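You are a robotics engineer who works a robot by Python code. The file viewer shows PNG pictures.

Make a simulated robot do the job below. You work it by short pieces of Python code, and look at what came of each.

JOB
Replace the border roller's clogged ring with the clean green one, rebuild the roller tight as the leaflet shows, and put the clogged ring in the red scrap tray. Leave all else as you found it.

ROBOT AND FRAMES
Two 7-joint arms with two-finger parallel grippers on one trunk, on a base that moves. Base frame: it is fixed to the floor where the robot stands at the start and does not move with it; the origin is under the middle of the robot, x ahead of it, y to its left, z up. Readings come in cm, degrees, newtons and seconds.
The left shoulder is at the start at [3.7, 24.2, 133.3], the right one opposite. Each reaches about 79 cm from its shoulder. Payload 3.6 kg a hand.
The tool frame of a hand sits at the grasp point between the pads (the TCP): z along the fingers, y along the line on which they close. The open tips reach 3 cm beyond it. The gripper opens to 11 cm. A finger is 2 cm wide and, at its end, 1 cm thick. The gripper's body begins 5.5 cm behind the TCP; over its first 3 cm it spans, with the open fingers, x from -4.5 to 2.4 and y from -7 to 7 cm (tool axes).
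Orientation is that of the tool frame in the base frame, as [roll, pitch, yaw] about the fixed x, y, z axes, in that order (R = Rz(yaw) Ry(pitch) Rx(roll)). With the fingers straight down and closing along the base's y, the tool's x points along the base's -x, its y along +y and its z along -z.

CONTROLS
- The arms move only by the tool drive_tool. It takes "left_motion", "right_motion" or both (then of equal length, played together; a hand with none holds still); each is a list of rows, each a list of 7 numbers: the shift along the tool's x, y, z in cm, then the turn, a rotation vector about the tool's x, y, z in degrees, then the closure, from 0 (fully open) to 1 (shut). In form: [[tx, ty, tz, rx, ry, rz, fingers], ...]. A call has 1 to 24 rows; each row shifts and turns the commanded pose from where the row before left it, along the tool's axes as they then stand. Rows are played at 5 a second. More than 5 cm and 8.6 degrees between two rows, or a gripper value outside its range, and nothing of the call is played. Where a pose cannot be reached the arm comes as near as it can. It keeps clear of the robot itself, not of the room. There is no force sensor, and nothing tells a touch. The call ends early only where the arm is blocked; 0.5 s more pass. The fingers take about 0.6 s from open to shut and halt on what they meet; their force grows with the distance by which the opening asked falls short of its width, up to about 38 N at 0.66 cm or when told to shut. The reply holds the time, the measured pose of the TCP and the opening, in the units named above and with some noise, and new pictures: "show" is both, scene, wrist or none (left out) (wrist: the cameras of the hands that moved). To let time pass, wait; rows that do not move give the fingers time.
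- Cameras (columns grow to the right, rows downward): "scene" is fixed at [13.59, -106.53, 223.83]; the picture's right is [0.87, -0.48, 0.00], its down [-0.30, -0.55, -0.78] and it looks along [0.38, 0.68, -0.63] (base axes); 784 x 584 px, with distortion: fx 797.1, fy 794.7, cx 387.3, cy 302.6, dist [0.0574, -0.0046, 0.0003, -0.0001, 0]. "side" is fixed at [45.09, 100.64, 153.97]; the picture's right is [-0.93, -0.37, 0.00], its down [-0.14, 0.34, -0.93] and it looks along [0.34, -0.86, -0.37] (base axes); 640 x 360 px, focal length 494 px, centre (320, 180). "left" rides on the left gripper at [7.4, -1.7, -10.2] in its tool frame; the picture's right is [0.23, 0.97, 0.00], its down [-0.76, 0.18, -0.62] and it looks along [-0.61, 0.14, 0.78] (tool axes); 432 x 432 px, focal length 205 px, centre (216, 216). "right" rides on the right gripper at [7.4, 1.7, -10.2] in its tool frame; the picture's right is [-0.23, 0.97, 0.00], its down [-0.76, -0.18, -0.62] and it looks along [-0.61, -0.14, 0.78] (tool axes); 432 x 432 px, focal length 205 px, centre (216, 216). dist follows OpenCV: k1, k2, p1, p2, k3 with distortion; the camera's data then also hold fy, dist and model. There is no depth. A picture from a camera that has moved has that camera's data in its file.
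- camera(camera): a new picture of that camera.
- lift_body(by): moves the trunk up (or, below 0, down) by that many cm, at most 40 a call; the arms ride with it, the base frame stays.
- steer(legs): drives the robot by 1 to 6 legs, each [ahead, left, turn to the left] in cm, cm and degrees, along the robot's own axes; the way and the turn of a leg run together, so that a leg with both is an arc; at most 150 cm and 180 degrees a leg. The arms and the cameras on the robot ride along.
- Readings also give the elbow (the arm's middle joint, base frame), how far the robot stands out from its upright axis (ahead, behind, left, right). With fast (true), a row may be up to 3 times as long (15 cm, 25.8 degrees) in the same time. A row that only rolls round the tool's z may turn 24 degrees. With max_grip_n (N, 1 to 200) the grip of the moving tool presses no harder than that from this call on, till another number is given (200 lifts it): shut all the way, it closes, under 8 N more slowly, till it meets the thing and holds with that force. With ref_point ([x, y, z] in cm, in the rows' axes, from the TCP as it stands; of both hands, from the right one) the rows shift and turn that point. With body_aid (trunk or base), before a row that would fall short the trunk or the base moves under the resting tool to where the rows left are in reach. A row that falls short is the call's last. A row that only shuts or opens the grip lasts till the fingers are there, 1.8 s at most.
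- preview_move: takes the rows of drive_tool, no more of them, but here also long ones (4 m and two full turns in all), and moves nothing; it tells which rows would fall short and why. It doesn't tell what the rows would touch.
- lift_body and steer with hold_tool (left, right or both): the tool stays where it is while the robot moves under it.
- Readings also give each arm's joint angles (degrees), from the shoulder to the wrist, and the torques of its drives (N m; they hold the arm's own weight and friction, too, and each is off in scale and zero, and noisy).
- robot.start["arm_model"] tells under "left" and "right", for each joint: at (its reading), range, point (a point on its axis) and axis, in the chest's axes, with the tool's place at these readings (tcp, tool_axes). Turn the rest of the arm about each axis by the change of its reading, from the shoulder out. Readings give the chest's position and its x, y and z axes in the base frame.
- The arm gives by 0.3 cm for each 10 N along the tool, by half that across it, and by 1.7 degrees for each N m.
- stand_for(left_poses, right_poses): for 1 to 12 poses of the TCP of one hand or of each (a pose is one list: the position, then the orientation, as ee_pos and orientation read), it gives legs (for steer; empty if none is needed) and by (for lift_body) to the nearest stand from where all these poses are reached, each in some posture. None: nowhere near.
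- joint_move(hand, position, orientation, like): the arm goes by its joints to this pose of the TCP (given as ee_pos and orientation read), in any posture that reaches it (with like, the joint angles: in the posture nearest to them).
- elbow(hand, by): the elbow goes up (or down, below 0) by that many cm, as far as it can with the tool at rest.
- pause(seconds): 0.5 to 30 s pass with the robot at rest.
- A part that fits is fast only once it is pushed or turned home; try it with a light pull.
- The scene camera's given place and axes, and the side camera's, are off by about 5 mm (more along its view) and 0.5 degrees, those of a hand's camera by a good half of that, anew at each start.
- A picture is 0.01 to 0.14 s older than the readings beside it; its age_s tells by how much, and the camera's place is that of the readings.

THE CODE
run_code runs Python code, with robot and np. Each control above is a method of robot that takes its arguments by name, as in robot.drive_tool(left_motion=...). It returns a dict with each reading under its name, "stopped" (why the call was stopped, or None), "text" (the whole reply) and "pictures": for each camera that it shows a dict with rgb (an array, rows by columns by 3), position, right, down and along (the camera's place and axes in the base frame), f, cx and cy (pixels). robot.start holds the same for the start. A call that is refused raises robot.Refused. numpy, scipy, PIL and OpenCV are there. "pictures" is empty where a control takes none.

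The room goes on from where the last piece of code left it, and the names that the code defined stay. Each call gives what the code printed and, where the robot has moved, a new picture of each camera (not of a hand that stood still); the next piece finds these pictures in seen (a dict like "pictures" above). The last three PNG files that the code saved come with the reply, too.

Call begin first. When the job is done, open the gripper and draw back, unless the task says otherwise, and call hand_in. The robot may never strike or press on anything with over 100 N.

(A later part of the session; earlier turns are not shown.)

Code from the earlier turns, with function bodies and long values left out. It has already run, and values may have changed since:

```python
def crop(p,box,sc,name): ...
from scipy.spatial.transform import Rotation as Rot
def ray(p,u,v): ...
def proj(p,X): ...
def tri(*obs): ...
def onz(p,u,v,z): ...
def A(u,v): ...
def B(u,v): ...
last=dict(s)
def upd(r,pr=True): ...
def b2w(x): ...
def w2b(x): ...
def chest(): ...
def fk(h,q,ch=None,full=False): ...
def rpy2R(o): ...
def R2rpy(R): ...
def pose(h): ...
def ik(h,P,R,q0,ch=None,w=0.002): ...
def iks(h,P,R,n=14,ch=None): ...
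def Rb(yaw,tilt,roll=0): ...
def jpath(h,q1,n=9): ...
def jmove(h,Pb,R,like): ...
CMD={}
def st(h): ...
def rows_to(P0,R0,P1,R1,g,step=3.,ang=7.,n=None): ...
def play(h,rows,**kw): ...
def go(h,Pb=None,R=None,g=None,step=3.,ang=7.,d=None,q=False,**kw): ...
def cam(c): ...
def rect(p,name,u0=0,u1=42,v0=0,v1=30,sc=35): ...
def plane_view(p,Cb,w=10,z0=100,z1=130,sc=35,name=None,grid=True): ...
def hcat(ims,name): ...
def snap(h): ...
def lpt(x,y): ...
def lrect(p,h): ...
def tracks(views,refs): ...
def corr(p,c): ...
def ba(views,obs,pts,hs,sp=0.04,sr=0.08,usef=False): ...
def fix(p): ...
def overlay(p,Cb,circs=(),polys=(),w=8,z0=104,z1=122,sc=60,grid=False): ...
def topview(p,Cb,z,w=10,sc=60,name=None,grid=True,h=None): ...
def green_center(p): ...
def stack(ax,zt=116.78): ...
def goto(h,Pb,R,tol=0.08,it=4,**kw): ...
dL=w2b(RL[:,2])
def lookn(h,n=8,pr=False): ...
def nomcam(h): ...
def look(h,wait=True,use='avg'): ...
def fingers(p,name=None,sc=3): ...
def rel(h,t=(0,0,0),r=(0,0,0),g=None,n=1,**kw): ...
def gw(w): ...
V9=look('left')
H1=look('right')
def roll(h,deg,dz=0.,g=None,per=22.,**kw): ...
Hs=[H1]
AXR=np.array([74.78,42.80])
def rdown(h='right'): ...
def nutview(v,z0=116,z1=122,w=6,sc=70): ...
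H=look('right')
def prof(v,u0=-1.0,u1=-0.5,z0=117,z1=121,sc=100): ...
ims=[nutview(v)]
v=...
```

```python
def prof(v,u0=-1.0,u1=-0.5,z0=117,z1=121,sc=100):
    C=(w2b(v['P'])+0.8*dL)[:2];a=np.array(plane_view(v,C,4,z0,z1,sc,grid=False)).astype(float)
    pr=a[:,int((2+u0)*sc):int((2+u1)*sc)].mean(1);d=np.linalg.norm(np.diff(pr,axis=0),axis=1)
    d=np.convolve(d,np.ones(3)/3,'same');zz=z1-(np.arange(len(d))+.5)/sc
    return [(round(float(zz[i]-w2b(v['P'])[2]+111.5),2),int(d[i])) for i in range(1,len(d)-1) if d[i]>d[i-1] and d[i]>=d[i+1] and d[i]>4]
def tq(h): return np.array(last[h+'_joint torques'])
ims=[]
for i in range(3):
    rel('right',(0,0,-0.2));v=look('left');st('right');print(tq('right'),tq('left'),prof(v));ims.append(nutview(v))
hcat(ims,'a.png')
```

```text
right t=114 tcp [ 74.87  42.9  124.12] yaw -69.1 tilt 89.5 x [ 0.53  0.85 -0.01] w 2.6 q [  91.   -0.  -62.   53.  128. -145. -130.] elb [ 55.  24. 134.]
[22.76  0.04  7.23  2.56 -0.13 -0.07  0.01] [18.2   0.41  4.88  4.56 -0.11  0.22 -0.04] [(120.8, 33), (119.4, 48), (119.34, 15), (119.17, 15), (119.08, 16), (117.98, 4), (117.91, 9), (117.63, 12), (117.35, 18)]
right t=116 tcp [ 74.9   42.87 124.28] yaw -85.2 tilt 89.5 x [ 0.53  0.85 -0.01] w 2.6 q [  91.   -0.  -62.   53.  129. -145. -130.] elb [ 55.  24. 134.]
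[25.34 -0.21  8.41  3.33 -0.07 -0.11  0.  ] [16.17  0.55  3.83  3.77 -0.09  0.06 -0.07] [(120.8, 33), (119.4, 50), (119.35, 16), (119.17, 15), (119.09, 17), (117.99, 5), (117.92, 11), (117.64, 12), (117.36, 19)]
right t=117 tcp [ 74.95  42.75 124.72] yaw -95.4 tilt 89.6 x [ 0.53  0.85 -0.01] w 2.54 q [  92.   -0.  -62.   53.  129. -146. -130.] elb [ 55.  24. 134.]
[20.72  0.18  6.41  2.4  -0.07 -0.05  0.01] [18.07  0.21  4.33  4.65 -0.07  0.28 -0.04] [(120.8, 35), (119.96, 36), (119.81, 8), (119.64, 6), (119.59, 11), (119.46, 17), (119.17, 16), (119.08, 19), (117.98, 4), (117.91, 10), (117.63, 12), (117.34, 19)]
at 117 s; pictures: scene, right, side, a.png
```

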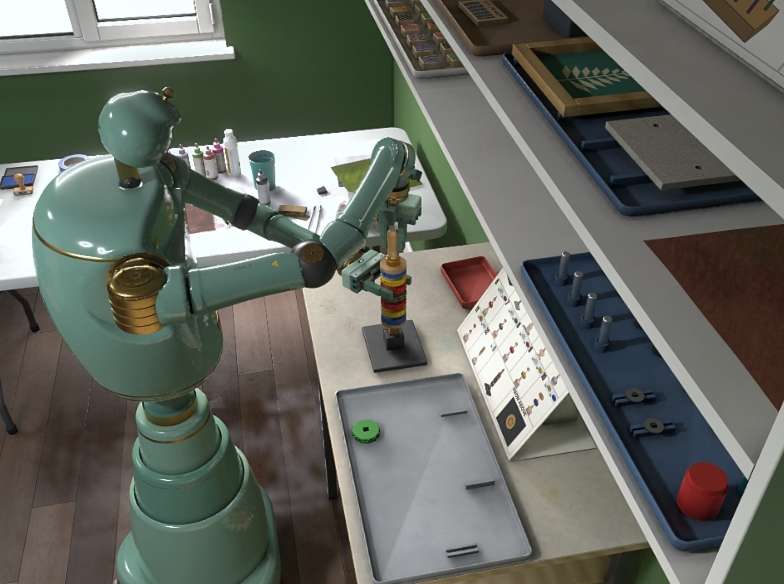

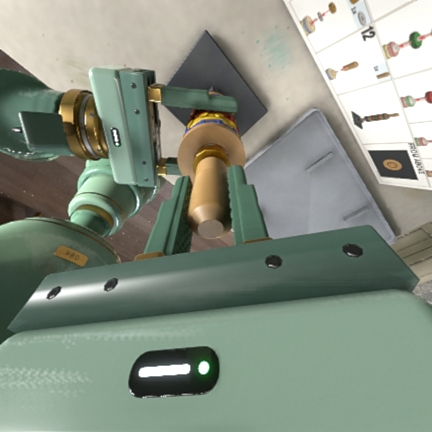

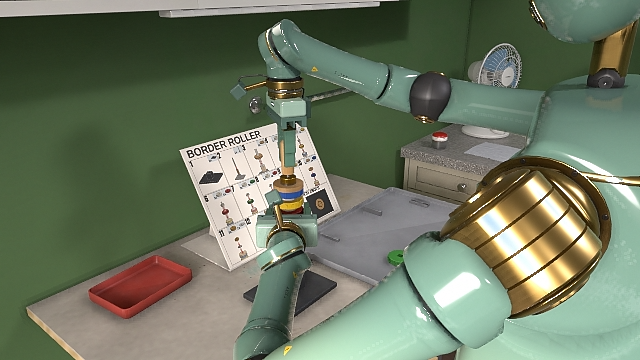

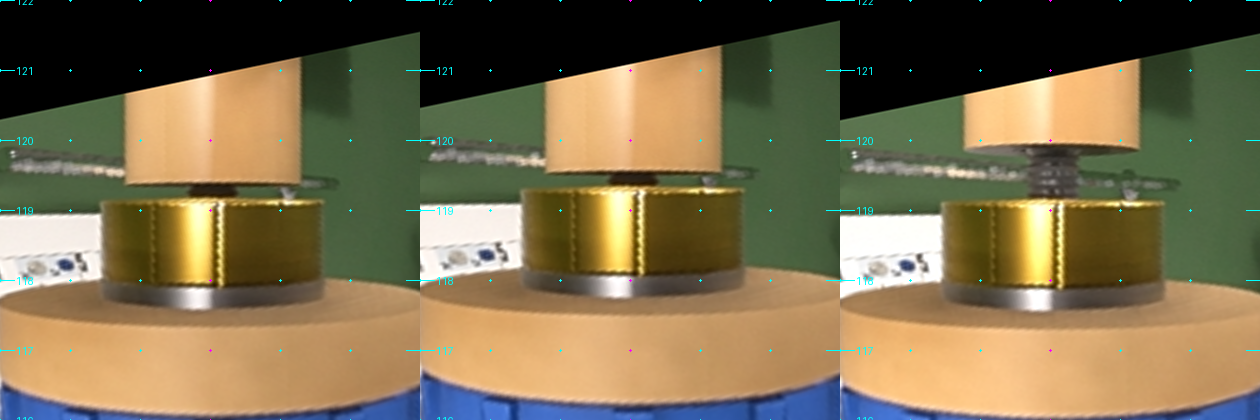

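```python
rel('right',(0,0,-1.2),n=3);v=look('left');ims=[nutview(v)];st('right');print(tq('right'))
rel('right',(0,0,-2.3),n=4);v=look('left');ims.append(nutview(v));st('right');print(tq('right'))
hcat(ims,'a.png')
```

```text
right t=118 tcp [ 74.86  42.9  125.92] yaw -77.0 tilt 89.6 x [ 0.53  0.85 -0.01] w 2.54 q [  94.   -1.  -62.   51.  131. -147. -130.] elb [ 55.  25. 135.]
[20.33  0.57  6.13  2.07 -0.03 -0.05  0.  ]
right t=120 tcp [ 74.66  43.05 128.4 ] yaw -77.0 tilt 89.6 x [ 0.53  0.85 -0.01] w 2.54 q [  98.   -1.  -66.   49.  136. -145. -131.] elb [ 55.  25. 138.]
[20.4   0.48  6.24  1.83 -0.03 -0.03  0.01]
at 120 s; pictures: scene, right, side, a.png
```

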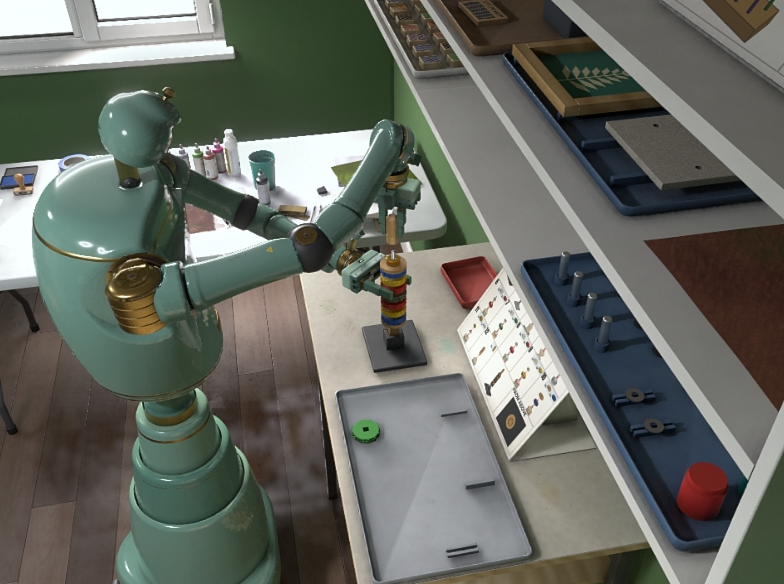

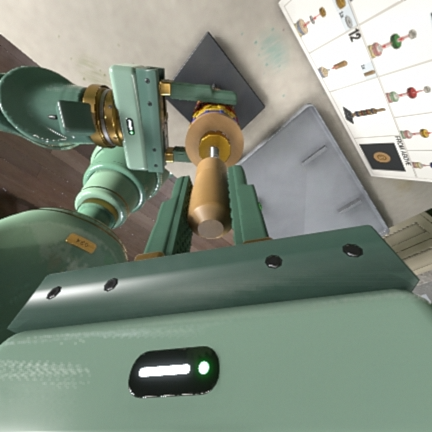

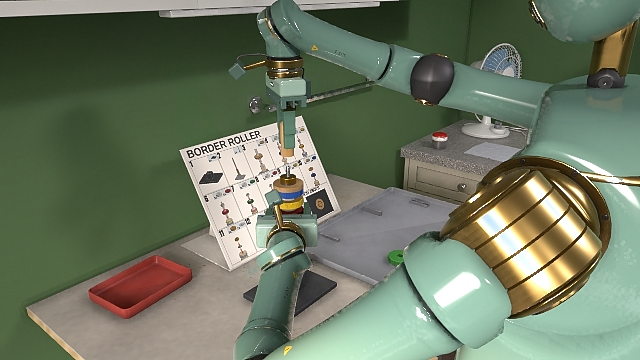

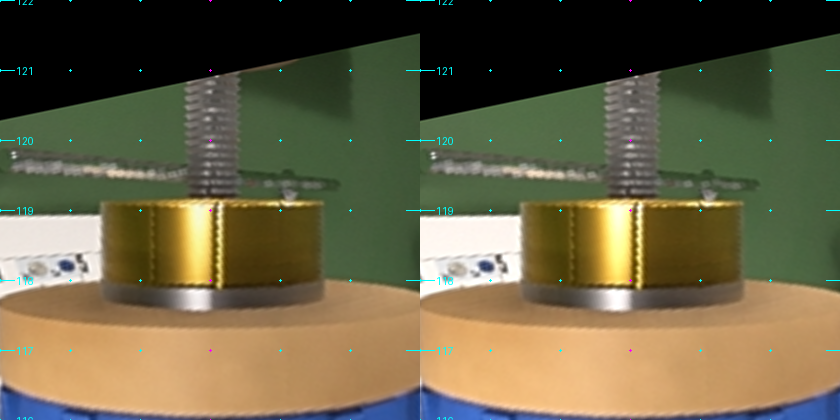

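```python
go('right',[72,22,128],Rb(20,90),q=True)
go('right',[71,-2,108],Rb(0,90))
goto('right',[71,-2,98.5],Rb(0,90),step=2)
H=look('right');print(tq('right'))
crop(cam('side'),(330,130,480,280),5,'a.png');crop(cam('scene'),(340,420,520,580),5,'b.png')
```

```text
right t=125 tcp [ 71.02  -2.32 108.18] yaw -90.1 tilt 89.9 x [ 1. -0.  0.] w 2.54 q [  69.   57.  -62.   69.  112. -113. -135.] elb [ 42.  -4. 127.]
right t=128 tcp [71.   -2.   98.38] yaw -90.1 tilt 89.9 x [ 1. -0.  0.] w 2.54 q [  59.   52.  -61.   61.  101.  -98. -145.] elb [ 42.  -1. 123.]
[15.97  4.93  7.35  2.21 -0.07 -0.02 -0.01]
at 129 s; pictures: scene, right, left, side, a.png, b.png
```

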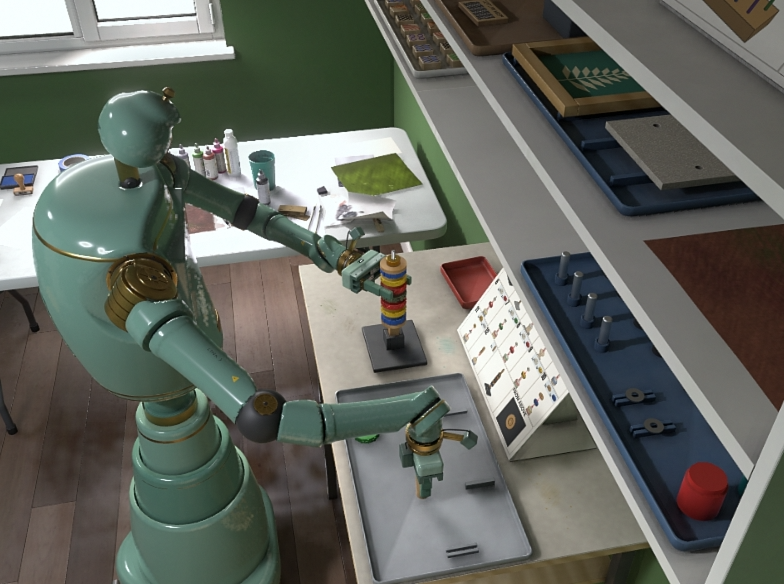

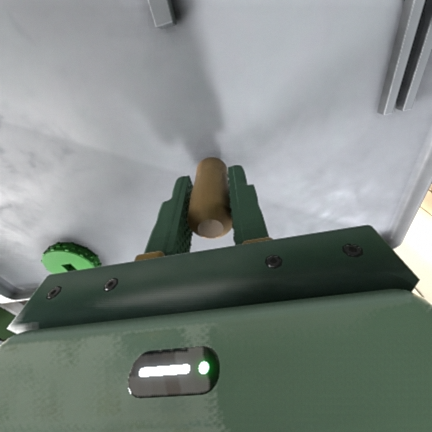

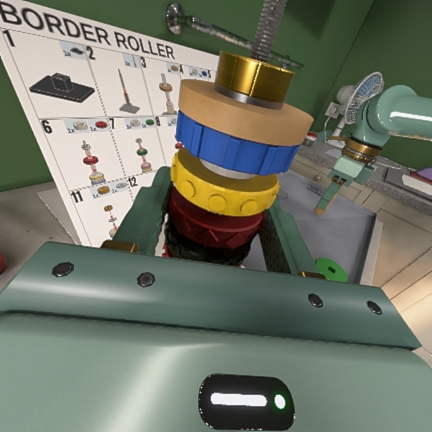

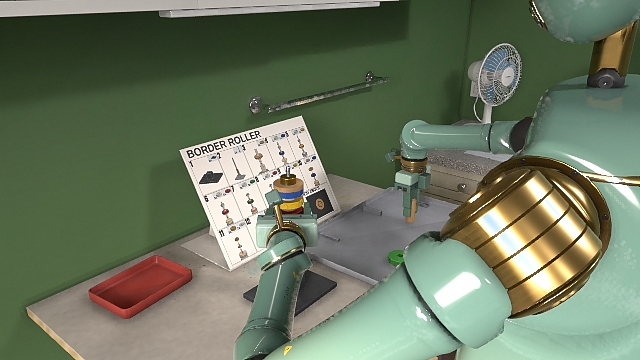

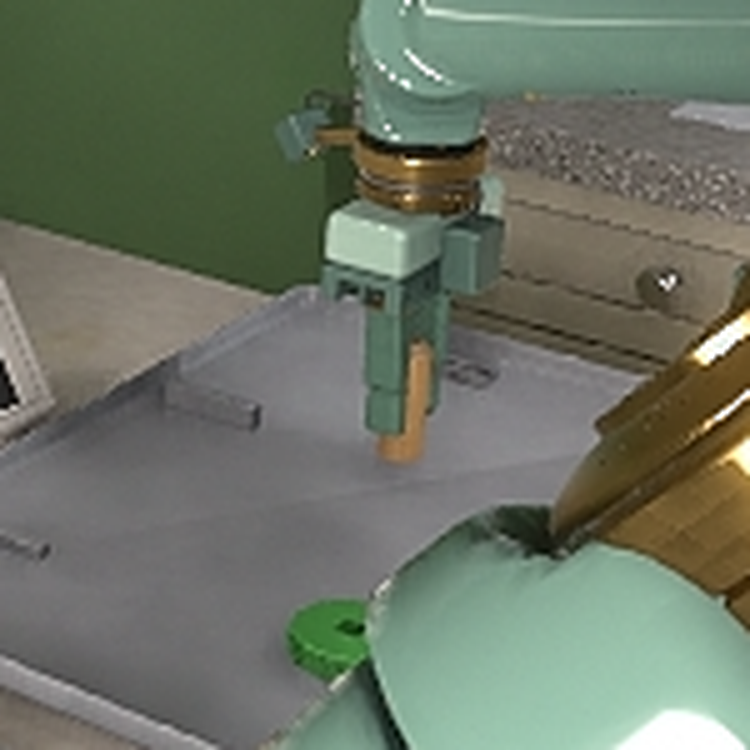

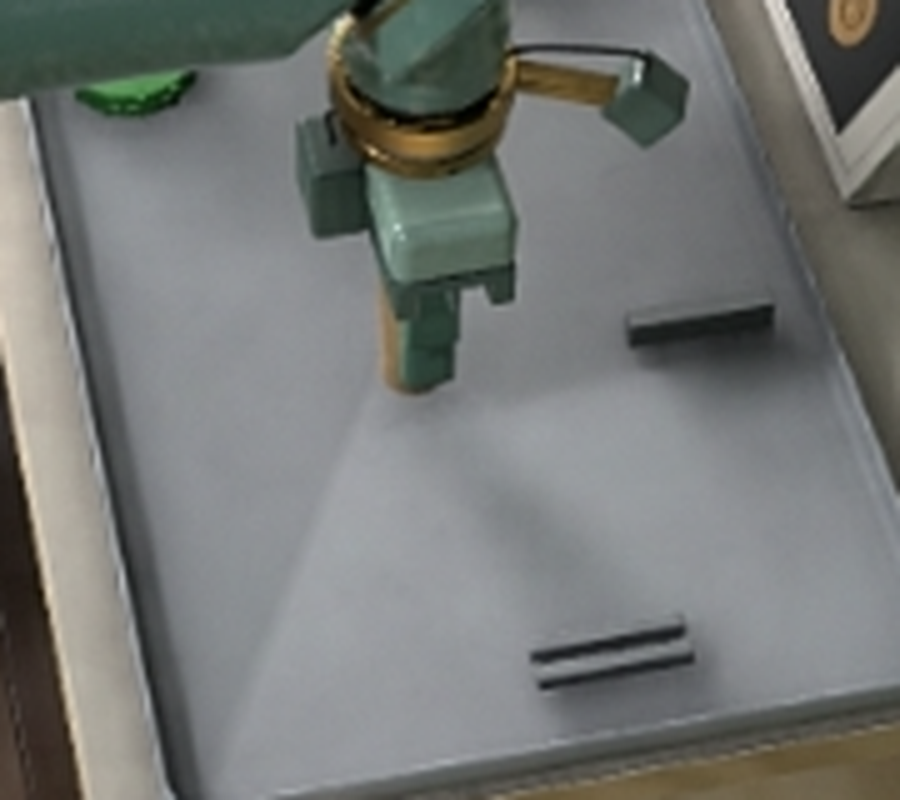

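```python
def jac(h):
    q=np.array(last[h+'_joint angles']);p0,R0=fk(h,q);J=np.zeros((6,7))
    for i in range(7):
        q2=q.copy();q2[i]+=.1;p,R=fk(h,q2);J[:3,i]=w2b(p-p0)/100/np.radians(.1);J[3:,i]=w2b(Rot.from_matrix(R@R0.T).as_rotvec())/np.radians(.1)
    return J
def force(h,t0):
    """force (bench axes, N) that the hand exerts, against reference torques t0"""
    J=jac(h)[:3];wt=1/np.array([.6,.5,.4,.4,.15,.15,.1])
    return np.linalg.lstsq(J.T*wt[:,None],(tq(h)-t0)*wt,rcond=None)[0]
def wrel(h,d,n=1,g=None,**kw):
    return rel(h,pose(h)[1].T@b2w(d),g=g,n=n,**kw)
def touch(h,dz=0.15,nmax=12,thr=3.5,t0=None):
    t0=tq(h) if t0 is None else t0
    for i in range(nmax):
        wrel(h,[0,0,-dz]);F=force(h,t0);print(i,w2b(pose(h)[0]),F)
        if F[2]<-thr: return True
    return False
wrel('right',[0,0,-0.5],2);touch('right')
```

```text
0 [70.9  -2.08 97.86] [-0.71  0.53  0.02]
1 [70.94 -1.98 97.76] [-0.49 -0.1  -0.4 ]
2 [70.98 -1.94 97.45] [-0.8   0.2  -0.63]
3 [70.88 -1.91 97.45] [-1.15  0.12 -0.07]
4 [70.88 -2.07 97.41] [-0.99  0.19 -0.09]
5 [70.91 -2.09 97.37] [-0.29  1.88 -3.7 ]
at 132 s; pictures: scene, right, left, side
```

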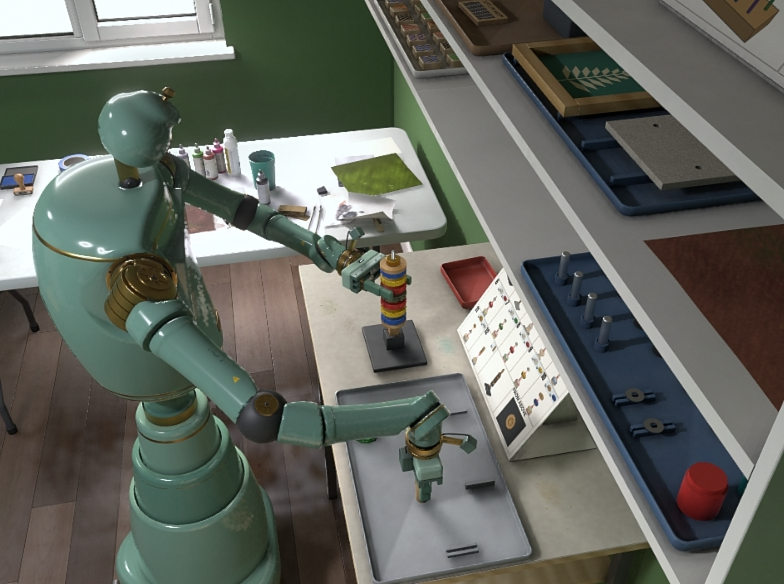

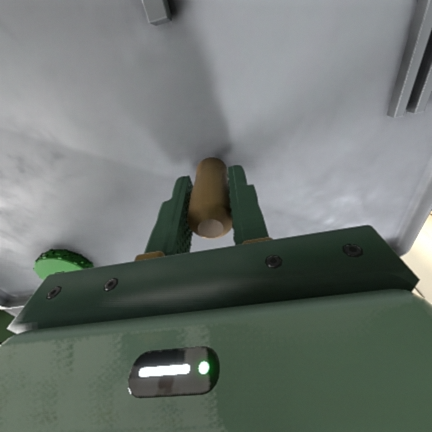

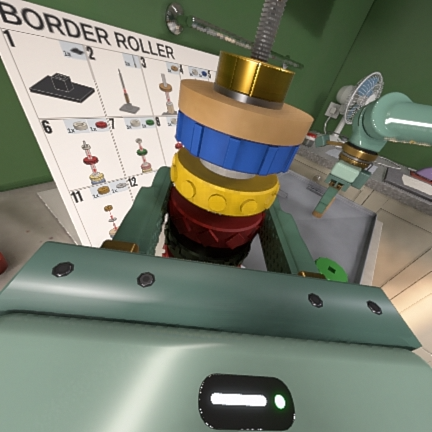

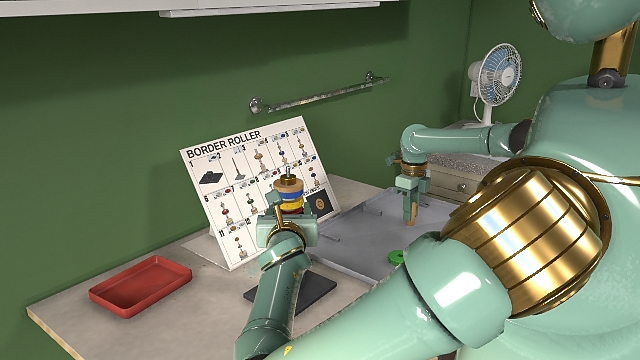

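```python
FLOOR=92.55;HANDLE=w2b(pose('right')[0]);print(HANDLE)
wrel('right',[0,0,0.05])
rel('right',g=gw(2.9));rel('right',g=gw(5));Hh=look('right')
wrel('right',[0,0,8],4);Hh2=look('right')
hcat([topview(v,HANDLE[:2],FLOOR+6.75,6,70) for v in(Hh,Hh2)],'a.png')
go('right',[72,20,127],Rb(0,90),q=True)
goto('right',[*AXR,127],Rb(0,90))
roll('right',245);st('right')
H=look('right');topview(H,w2b(H['P'])[:2],119.15,7,70,'b.png')
```

```text
[70.91 -2.09 97.37]
right t=144 tcp [ 74.71  42.74 126.9 ] yaw 123.6 tilt 89.6 x [ 1. -0. -0.] w 4.97 q [ 102.    2.  -80.   51.  139. -131.  -82.] elb [ 54.  23. 139.]
right t=147 tcp [ 74.67  42.88 126.87] yaw 88.1 tilt 89.6 x [-0.42  0.91  0.01] w 4.97 q [ 115.    1. -108.   52.  154. -111.  148.] elb [ 53.  23. 144.]
at 147 s; pictures: scene, right, side, a.png, b.png
```

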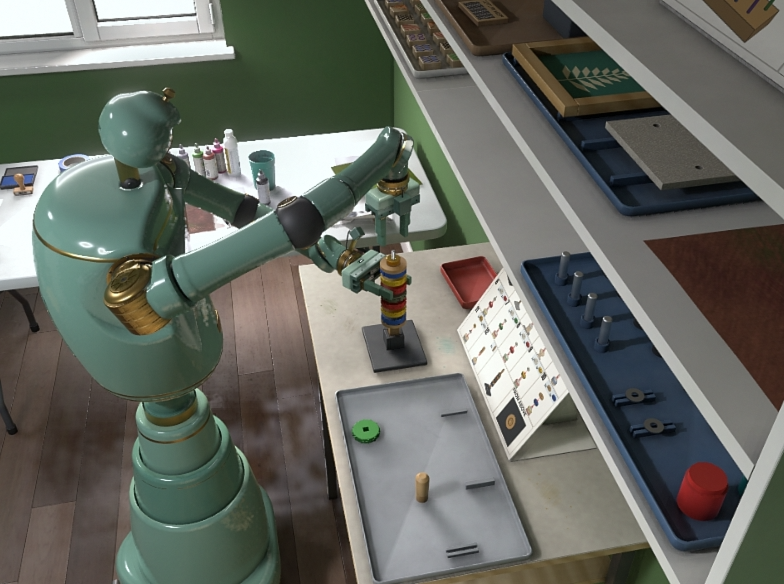

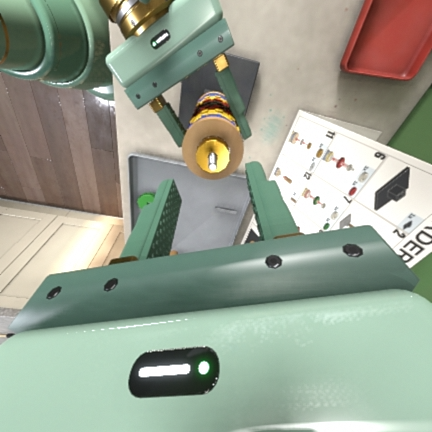

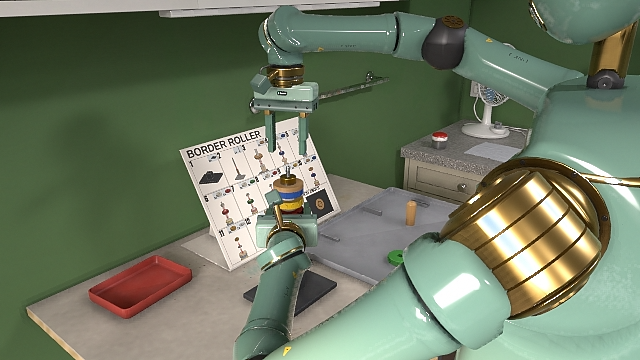

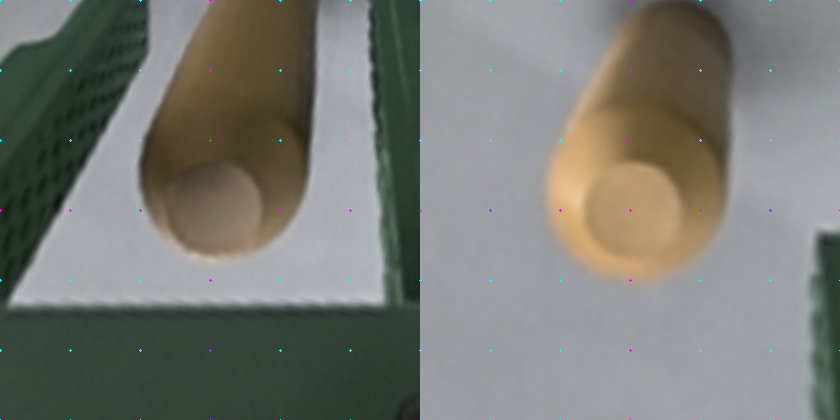

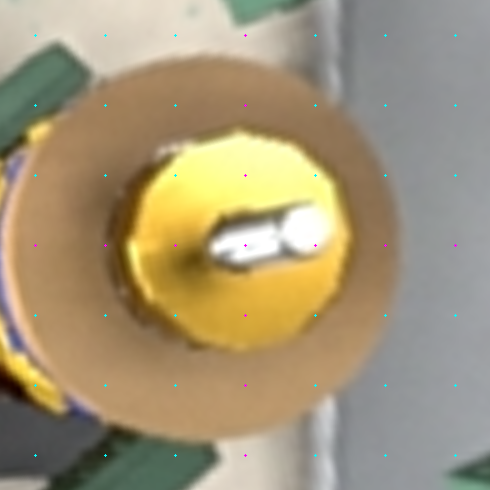

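```python
goto('right',[*AXR,121.5],rdown(),step=1.5)
rel('right',g=gw(4.0))
v=look('left');H=look('right');print(w2b(v['P']),w2b(H['P']))
hcat([nutview(v,w=8),topview(H,w2b(H['P'])[:2],119.15,6,70)],'a.png')
```

```text
right t=150 tcp [ 74.64  42.9  121.49] yaw -155.2 tilt 89.8 x [-0.42  0.91  0.  ] w 4.97 q [ 110.    3. -109.   56.  147. -104.  148.] elb [ 54.  23. 141.]
[ 74.3   43.37 111.49] [ 74.71  42.87 121.63]
at 152 s; pictures: scene, right, side, a.png
```

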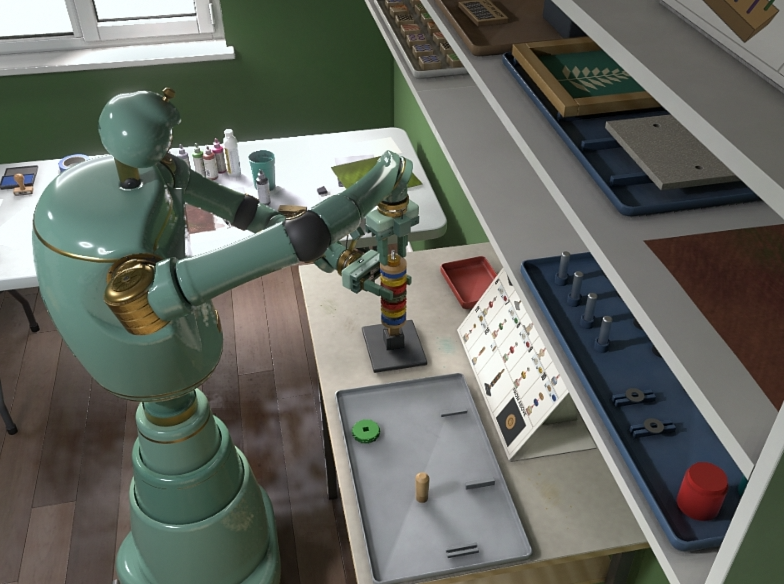

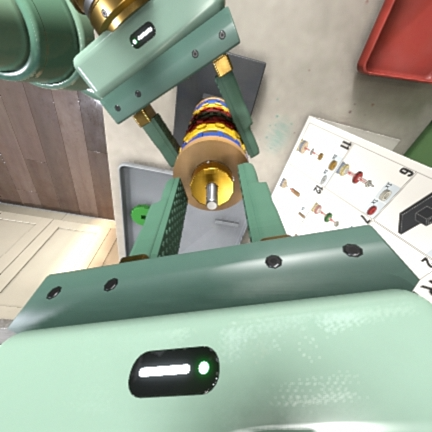

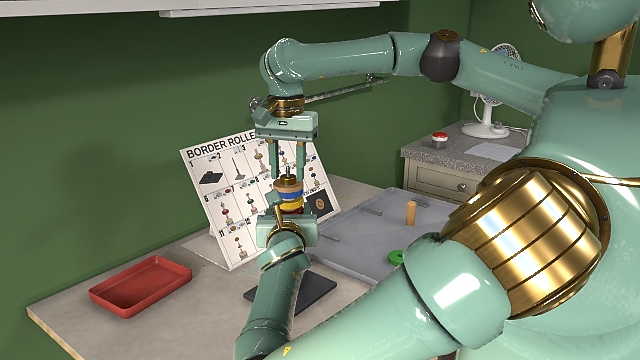

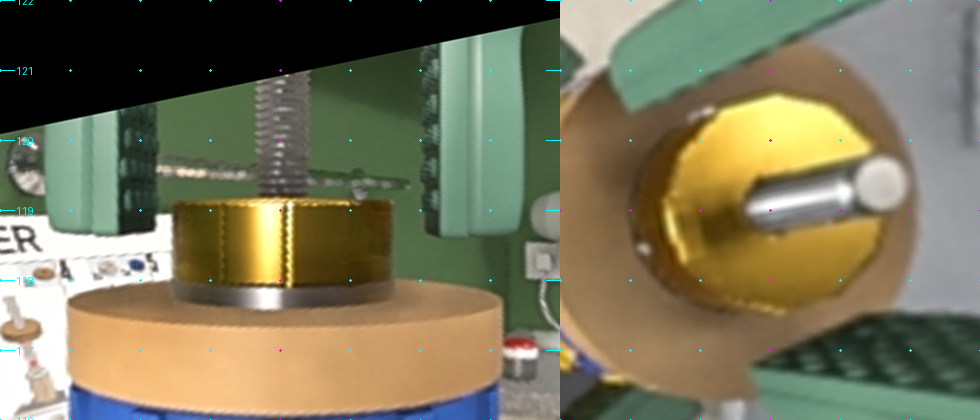

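```python
wrel('right',[0.08,0,-0.45],2)
rel('right',g=1,max_grip_n=38);st('right');v=look('left');ims=[nutview(v)];print(tq('right'),prof(v))
for a in (-15,-30,-90):
    roll('right',a,per=8);st('right');v=look('left');ims.append(nutview(v));print(tq('right'),tq('left'),prof(v))
hcat(ims,'a.png')
```

```text
right t=153 tcp [ 74.71  43.03 121.1 ] yaw -20.1 tilt 89.9 x [-0.42  0.91 -0.  ] w 2.86 q [ 110.    2. -109.   56.  146. -103.  147.] elb [ 54.  23. 141.]
[20.45  1.36  6.89 -1.72 -0.07  0.12  0.03] [(120.8, 15), (120.75, 14), (119.58, 16), (119.47, 16), (119.17, 17), (119.08, 17), (117.98, 6), (117.91, 12), (117.63, 11), (117.35, 21)]
right t=155 tcp [ 74.73  43.03 121.17] yaw 129.4 tilt 89.9 x [-0.63  0.77  0.  ] w 2.86 q [ 108.    3. -105.   56.  144. -105.  134.] elb [ 54.  22. 140.]
[19.81 -0.13  7.5  -1.39  0.1   0.31 -0.14] [18.24 -0.62  3.66  5.74 -0.1   0.57 -0.11] [(120.8, 15), (120.75, 14), (119.56, 22), (119.46, 23), (119.17, 16), (119.09, 22), (117.98, 4), (117.91, 12), (117.63, 12), (117.35, 19)]
right t=156 tcp [ 74.75  43.01 121.19] yaw -137.0 tilt 89.8 x [-0.94  0.35  0.  ] w 2.86 q [ 105.    4.  -98.   56.  140. -110.  108.] elb [ 54.  22. 139.]
[20.06  0.17  7.48 -1.07 -0.24  0.33 -0.08] [17.31 -1.76  3.5   6.05 -0.15  0.66 -0.17] [(120.8, 22), (118.1, 5), (117.98, 9), (117.9, 14), (117.34, 23)]
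right t=160 tcp [ 74.78  42.9  121.13] yaw -128.5 tilt 89.7 x [-0.34 -0.94  0.01] w 2.86 q [  96.    4.  -80.   56.  130. -125.   26.] elb [ 55.  23. 136.]
[20.25 -1.4   7.88  1.47  0.45  0.78 -0.03] [17.4  -2.24  3.16  5.91 -0.09  0.65 -0.09] [(120.8, 23), (120.53, 4), (120.45, 4), (120.22, 5), (120.13, 4), (120.08, 5), (119.77, 4), (119.72, 4), (119.47, 5), (119.38, 4), (119.33, 5), (119.18, 16), (119.09, 20), (117.97, 10), (117.89, 18), (117.61, 4), (117.3, 24)]
at 160 s; pictures: scene, right, left, side, a.png
```

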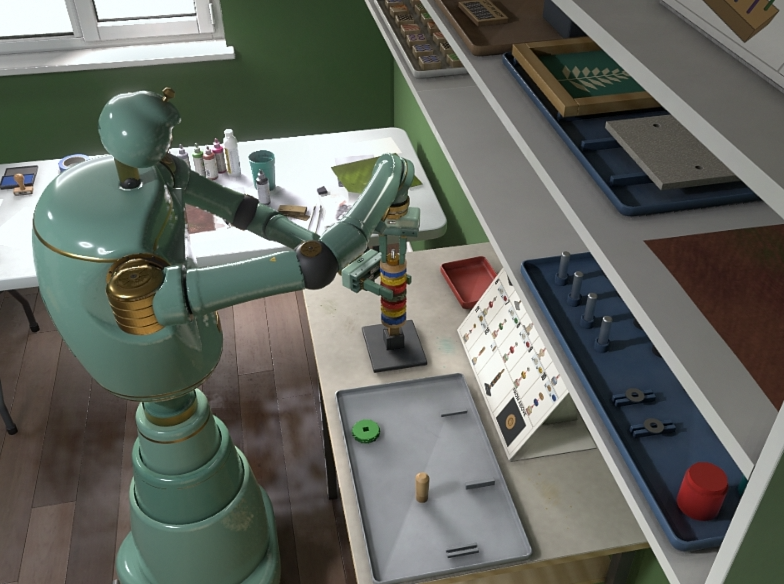

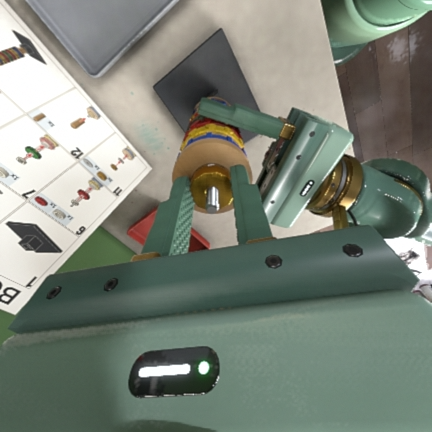

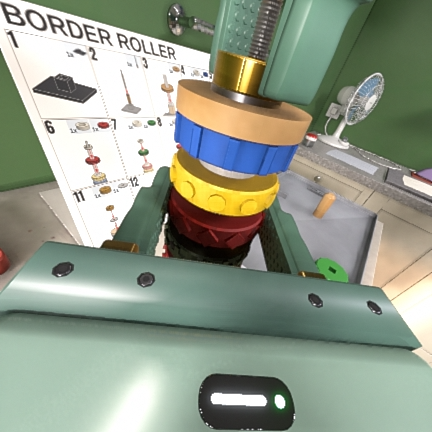

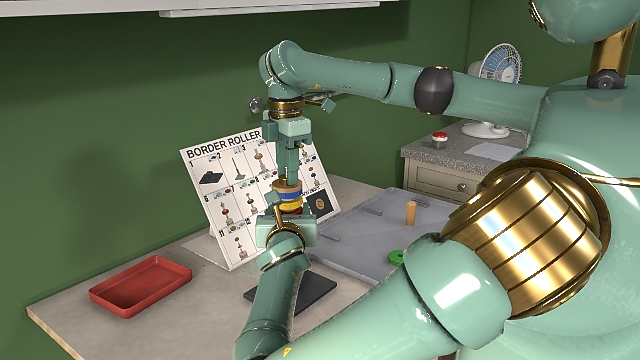

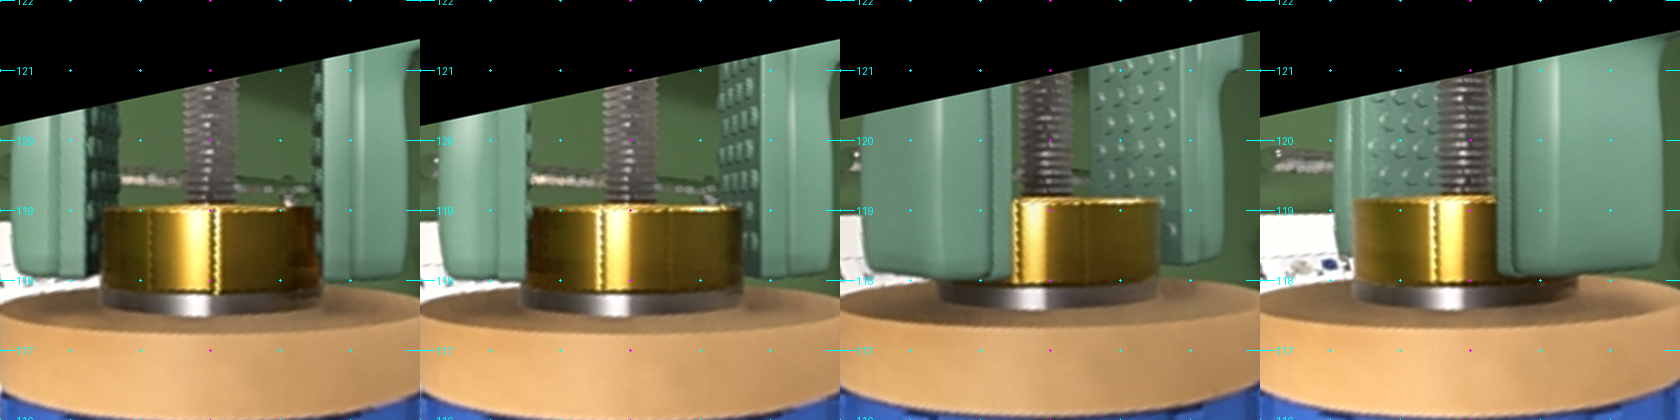

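```python
roll('right',-160,per=20);st('right');print(tq('right'))
rel('right',g=gw(4.0));v=look('left');ims=[nutview(v)];print(prof(v))
TURN=-295
def j7(h='right'): return last[h+'_joint angles'][6]
def stroke(z,deg=-300,rise=0.,f=15):
    roll('right',-deg,per=23.9)
    go('right',[*AXR,z],rdown(),q=True)
    rel('right',g=1,max_grip_n=f);w=last['right_gripper_width']
    n=int(np.ceil(abs(deg)/20))
    play('right',[[0,0,-rise/n,0,0,deg/n,1]]*n);CMD.clear();t=tq('right');p=w2b(pose('right')[0])
    rel('right',g=gw(4.0));return w,t,p
try:
  for i in range(2):
    print(stroke(121.2+0.1*i,-300,0.1));TURN-=300;st('right');v=look('left');ims.append(nutview(v));print(prof(v),tq('left'))
except robot.Refused as e: print(e)
hcat(ims,'a.png')
```

```text
right t=162 tcp [ 74.75  43.12 121.21] yaw -18.1 tilt 89.5 x [0.64 0.77 0.  ] w 2.86 q [  86.    0.  -60.   56.  122. -142. -124.] elb [ 55.  23. 131.]
[17.7  -0.35  5.81  2.8   0.12  0.04 -0.06]
[(120.81, 21), (120.69, 4), (120.33, 6), (119.61, 5), (119.27, 10), (119.18, 18), (118.0, 4), (117.91, 10), (117.34, 29)]
(3.14, array([17.56,  0.22,  5.27,  2.37,  0.07, -0.08, -0.02]), array([ 74.66,  42.58, 121.52]))
right t=172 tcp [ 74.62  42.85 121.28] yaw -6.5 tilt 89.6 x [0.65 0.76 0.  ] w 4.1 q [  86.    1.  -60.   57.  123. -143. -123.] elb [ 55.  24. 131.]
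[(120.8, 19), (120.77, 18), (120.16, 5), (120.12, 6), (119.46, 4), (119.4, 10), (119.3, 17), (118.12, 10), (117.92, 7), (117.65, 4), (117.34, 26)] [17.99  0.07  4.27  4.91 -0.07  0.3  -0.05]
(3.14, array([19.86,  0.39,  5.11,  2.14, -0.15, -0.53, -0.04]), array([ 74.86,  42.81, 121.47]))
right t=181 tcp [ 74.89  42.7  121.35] yaw 49.8 tilt 89.5 x [0.65 0.76 0.01] w 4.02 q [  86.    1.  -60.   57.  123. -143. -123.] elb [ 55.  23. 131.]
[(120.79, 20), (120.65, 4), (120.6, 5), (120.28, 5), (120.25, 7), (119.58, 4), (119.51, 11), (119.41, 13), (119.24, 4), (119.1, 4), (118.97, 4), (118.83, 4), (118.55, 4), (118.41, 4), (118.32, 5), (118.24, 31), (118.16, 26), (117.91, 5), (117.34, 26)] [18.01 -0.15  4.29  4.9  -0.09  0.31 -0.06]
at 182 s; pictures: scene, right, left, side, a.png
```

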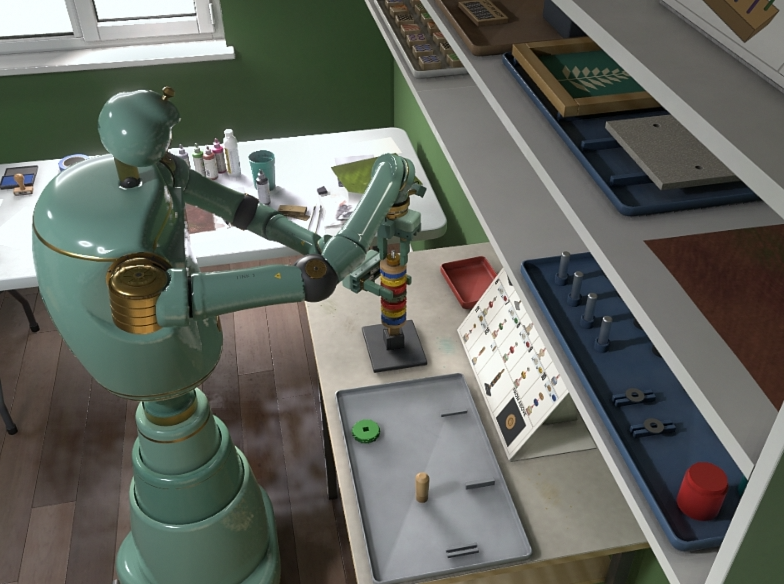

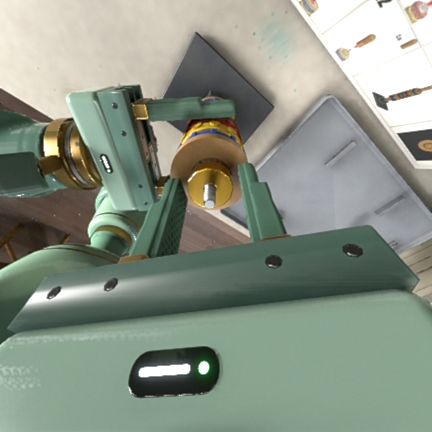

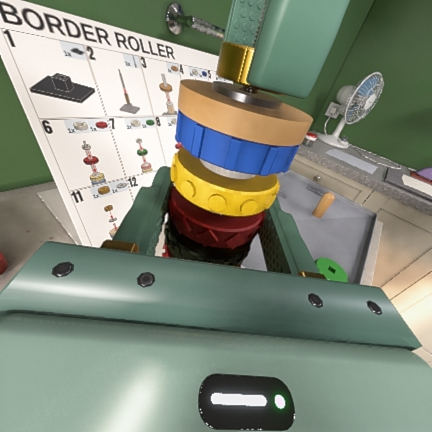

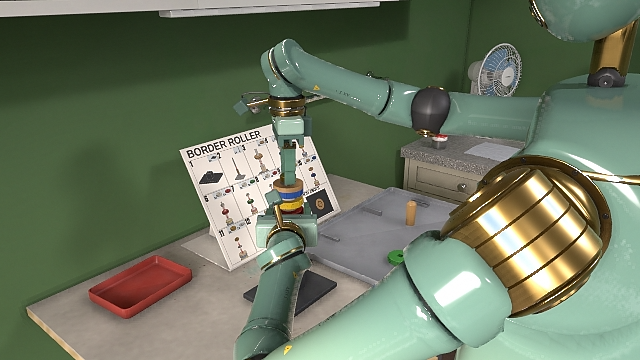

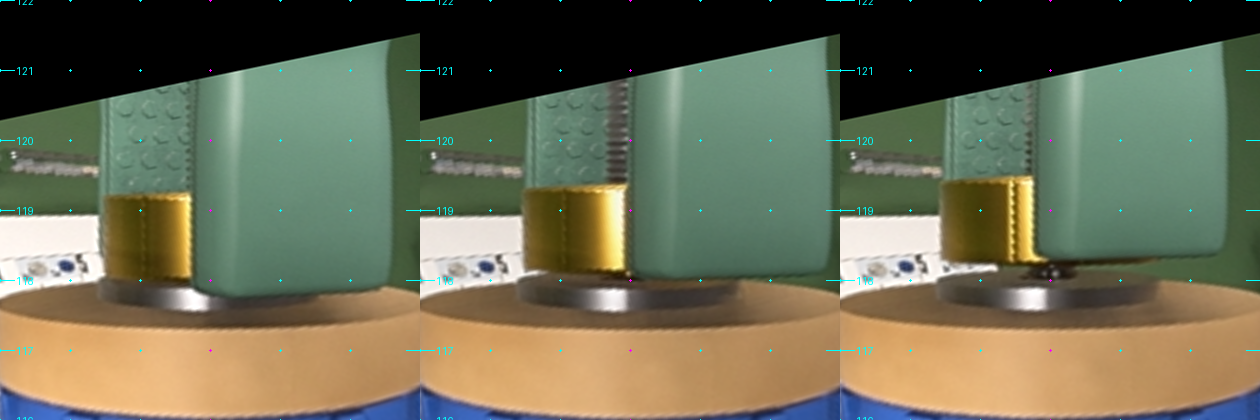

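```python
PITCH=0.125
def nutz(): return 117.97-TURN/360*PITCH      # underside of the nut
def stroke(deg=-320,f=12,openw=4.0,release=True,zoff=3.17):
    global TURN
    roll('right',-deg,per=23.9)
    p=w2b(pose('right')[0]);e=np.r_[AXR,nutz()+zoff]-p
    wrel('right',e*0.6)
    p0=w2b(pose('right')[0]);t0=tq('right');j0=j7()
    rel('right',g=1,max_grip_n=f);w=last['right_gripper_width'];F=force('right',t0)
    n=int(np.ceil(abs(deg)/20));rise=-deg/360*PITCH
    r=play('right',[[0,0,-rise/n,0,0,deg/n,1]]*n);CMD.clear();TURN+=deg
    t=tq('right');p=w2b(pose('right')[0])
    print('nut %.2f'%nutz(),'p0',p0,'p1',p,'w',w,'F',F,'t7',t[6],'j7',j0,j7(),'L',tq('left')[:4])
    if release: rel('right',g=gw(openw))
    return r
ims=[]
for i in range(8):
    stroke()
    if i%2: v=look('left');ims.append(nutview(v))
hcat(ims,'a.png');print(prof(v))
```

```text
nut 118.39 p0 [ 74.76  42.76 121.45] p1 [ 74.99  42.61 121.71] w 3.01 F [-0.9   0.35  1.77] t7 -0.04 j7 168.1 -122.8 L [17.94  0.79  4.86  4.46]
nut 118.50 p0 [ 74.75  42.69 121.58] p1 [ 74.73  42.76 121.7 ] w 3.02 F [-1.31 -0.01  2.13] t7 -0.05 j7 165.6 -122.4 L [17.97  0.54  4.38  4.88]
nut 118.61 p0 [ 74.77  42.61 121.67] p1 [ 74.78  42.73 121.64] w 2.92 F [-0.95  0.51  0.16] t7 0.07 j7 165.3 -123.0 L [18.28  0.63  3.99  4.92]
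nut 118.73 p0 [ 74.77  42.69 121.78] p1 [ 74.78  42.83 122.08] w 2.91 F [-0.51 -0.4   1.3 ] t7 0.05 j7 166.4 -122.9 L [18.02  0.22  4.24  4.78]
nut 118.84 p0 [ 74.72  42.8  121.81] p1 [ 74.69  42.73 122.14] w 2.94 F [-1.28  0.3   1.13] t7 0.08 j7 166.8 -122.3 L [17.79  0.44  4.2   4.92]
nut 118.95 p0 [ 74.88  42.81 122.12] p1 [ 74.81  42.85 122.25] w 2.93 F [-0.47 -0.25  1.55] t7 0.02 j7 166.7 -122.5 L [17.31  0.65  4.76  4.69]
nut 119.06 p0 [ 74.74  42.79 122.17] p1 [ 74.87  42.8  122.3 ] w 2.93 F [ 0.24  0.24 -1.76] t7 -0.01 j7 168.0 -122.5 L [17.63 -0.42  4.35  4.88]
nut 119.17 p0 [ 74.74  42.89 122.35] p1 [ 74.88  42.72 122.41] w 2.93 F [-0.19 -0.02  1.52] t7 -0.03 j7 168.4 -123.6 L [18.12  0.36  4.02  5.02]
[(120.8, 21), (120.75, 20), (120.5, 7), (120.46, 7), (120.1, 4), (119.79, 5), (119.73, 12), (119.63, 14), (119.49, 4), (119.27, 4), (119.14, 4), (119.0, 4), (118.87, 4), (118.73, 4), (118.55, 4), (118.47, 17), (118.25, 6), (118.21, 6), (118.15, 25), (117.63, 12), (117.33, 20)]
at 258 s; pictures: scene, right, side, a.png
```

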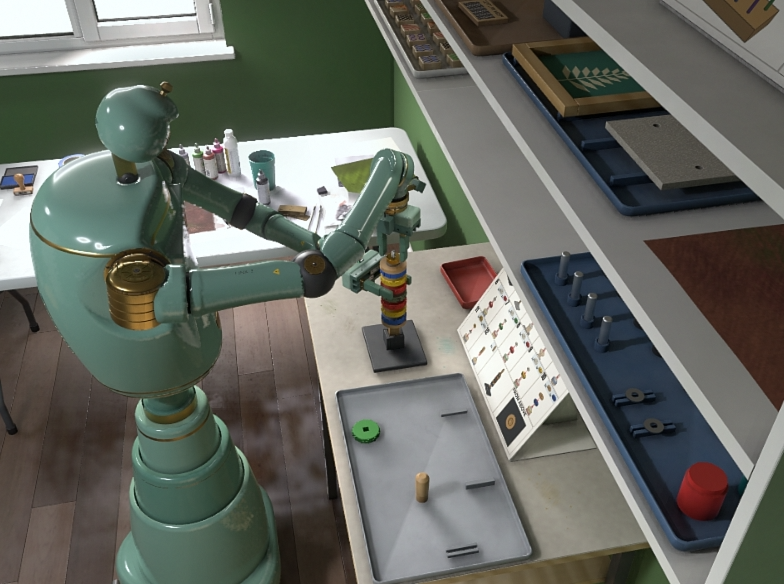

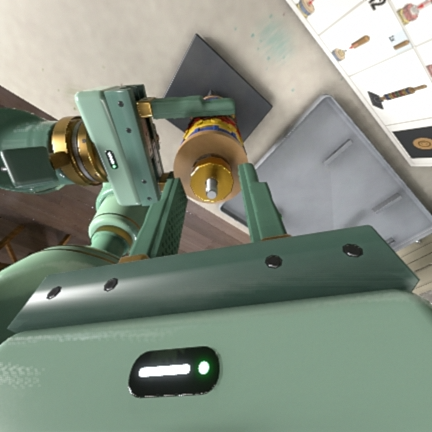

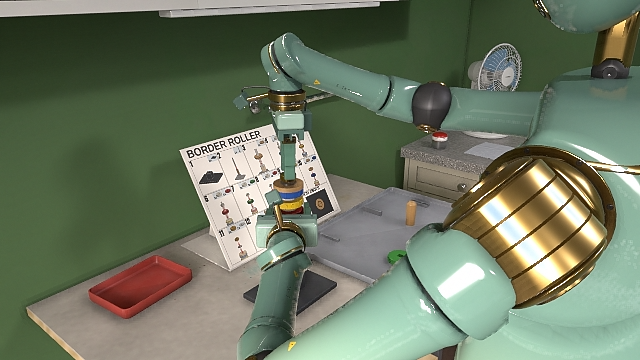

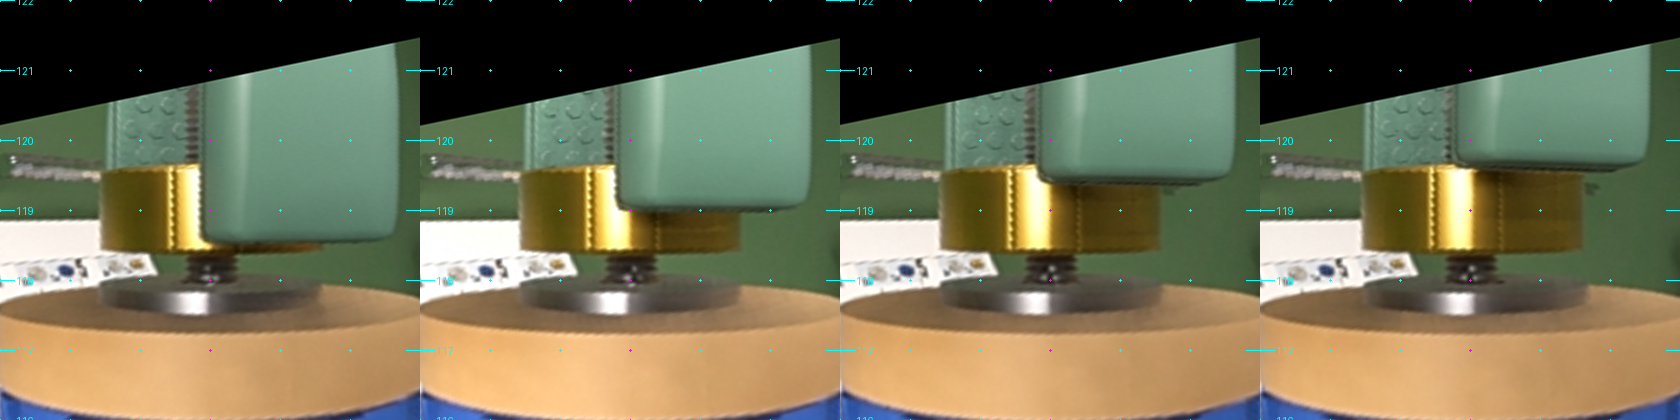

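```python
roll('right',45);goto('right',[*AXR,121.7],rdown());st('left')
rel('right',g=1,max_grip_n=14);t0=tq('right');v=look('left');ims=[nutview(v)];print(prof(v))
for i in range(3):
    wrel('right',[0,0,0.15]);v=look('left');ims.append(nutview(v));print(w2b(pose('right')[0]),force('right',t0),last['right_gripper_width'])
hcat(ims,'a.png')
```

```text
right t=260 tcp [ 74.82  42.84 121.67] yaw -59.0 tilt 89.8 x [1.   0.08 0.  ] w 4.04 q [  91.    2.  -69.   55.  126. -135.  -83.] elb [ 55.  23. 134.]
left t=260 tcp [ 74.21  43.38 111.36] yaw -50.1 tilt 0.1 x [0. 0. 1.] w 5.88 q [  43.   25.  -62.   93.   -7.   -7. -123.] elb [ 44.  80. 112.]
[(120.8, 32), (118.89, 4), (118.78, 17), (118.59, 4), (118.53, 8), (118.46, 26), (118.26, 6), (118.22, 6), (118.15, 27), (117.63, 8), (117.33, 26)]
[ 74.83  42.9  121.93] [-1.12 -0.68 -1.5 ] 2.92
[ 74.85  42.79 122.12] [-1.16 -1.01 -1.74] 2.92
[ 74.83  42.86 122.21] [-0.45 -0.42 -1.56] 2.92
at 265 s; pictures: scene, right, side, a.png
```

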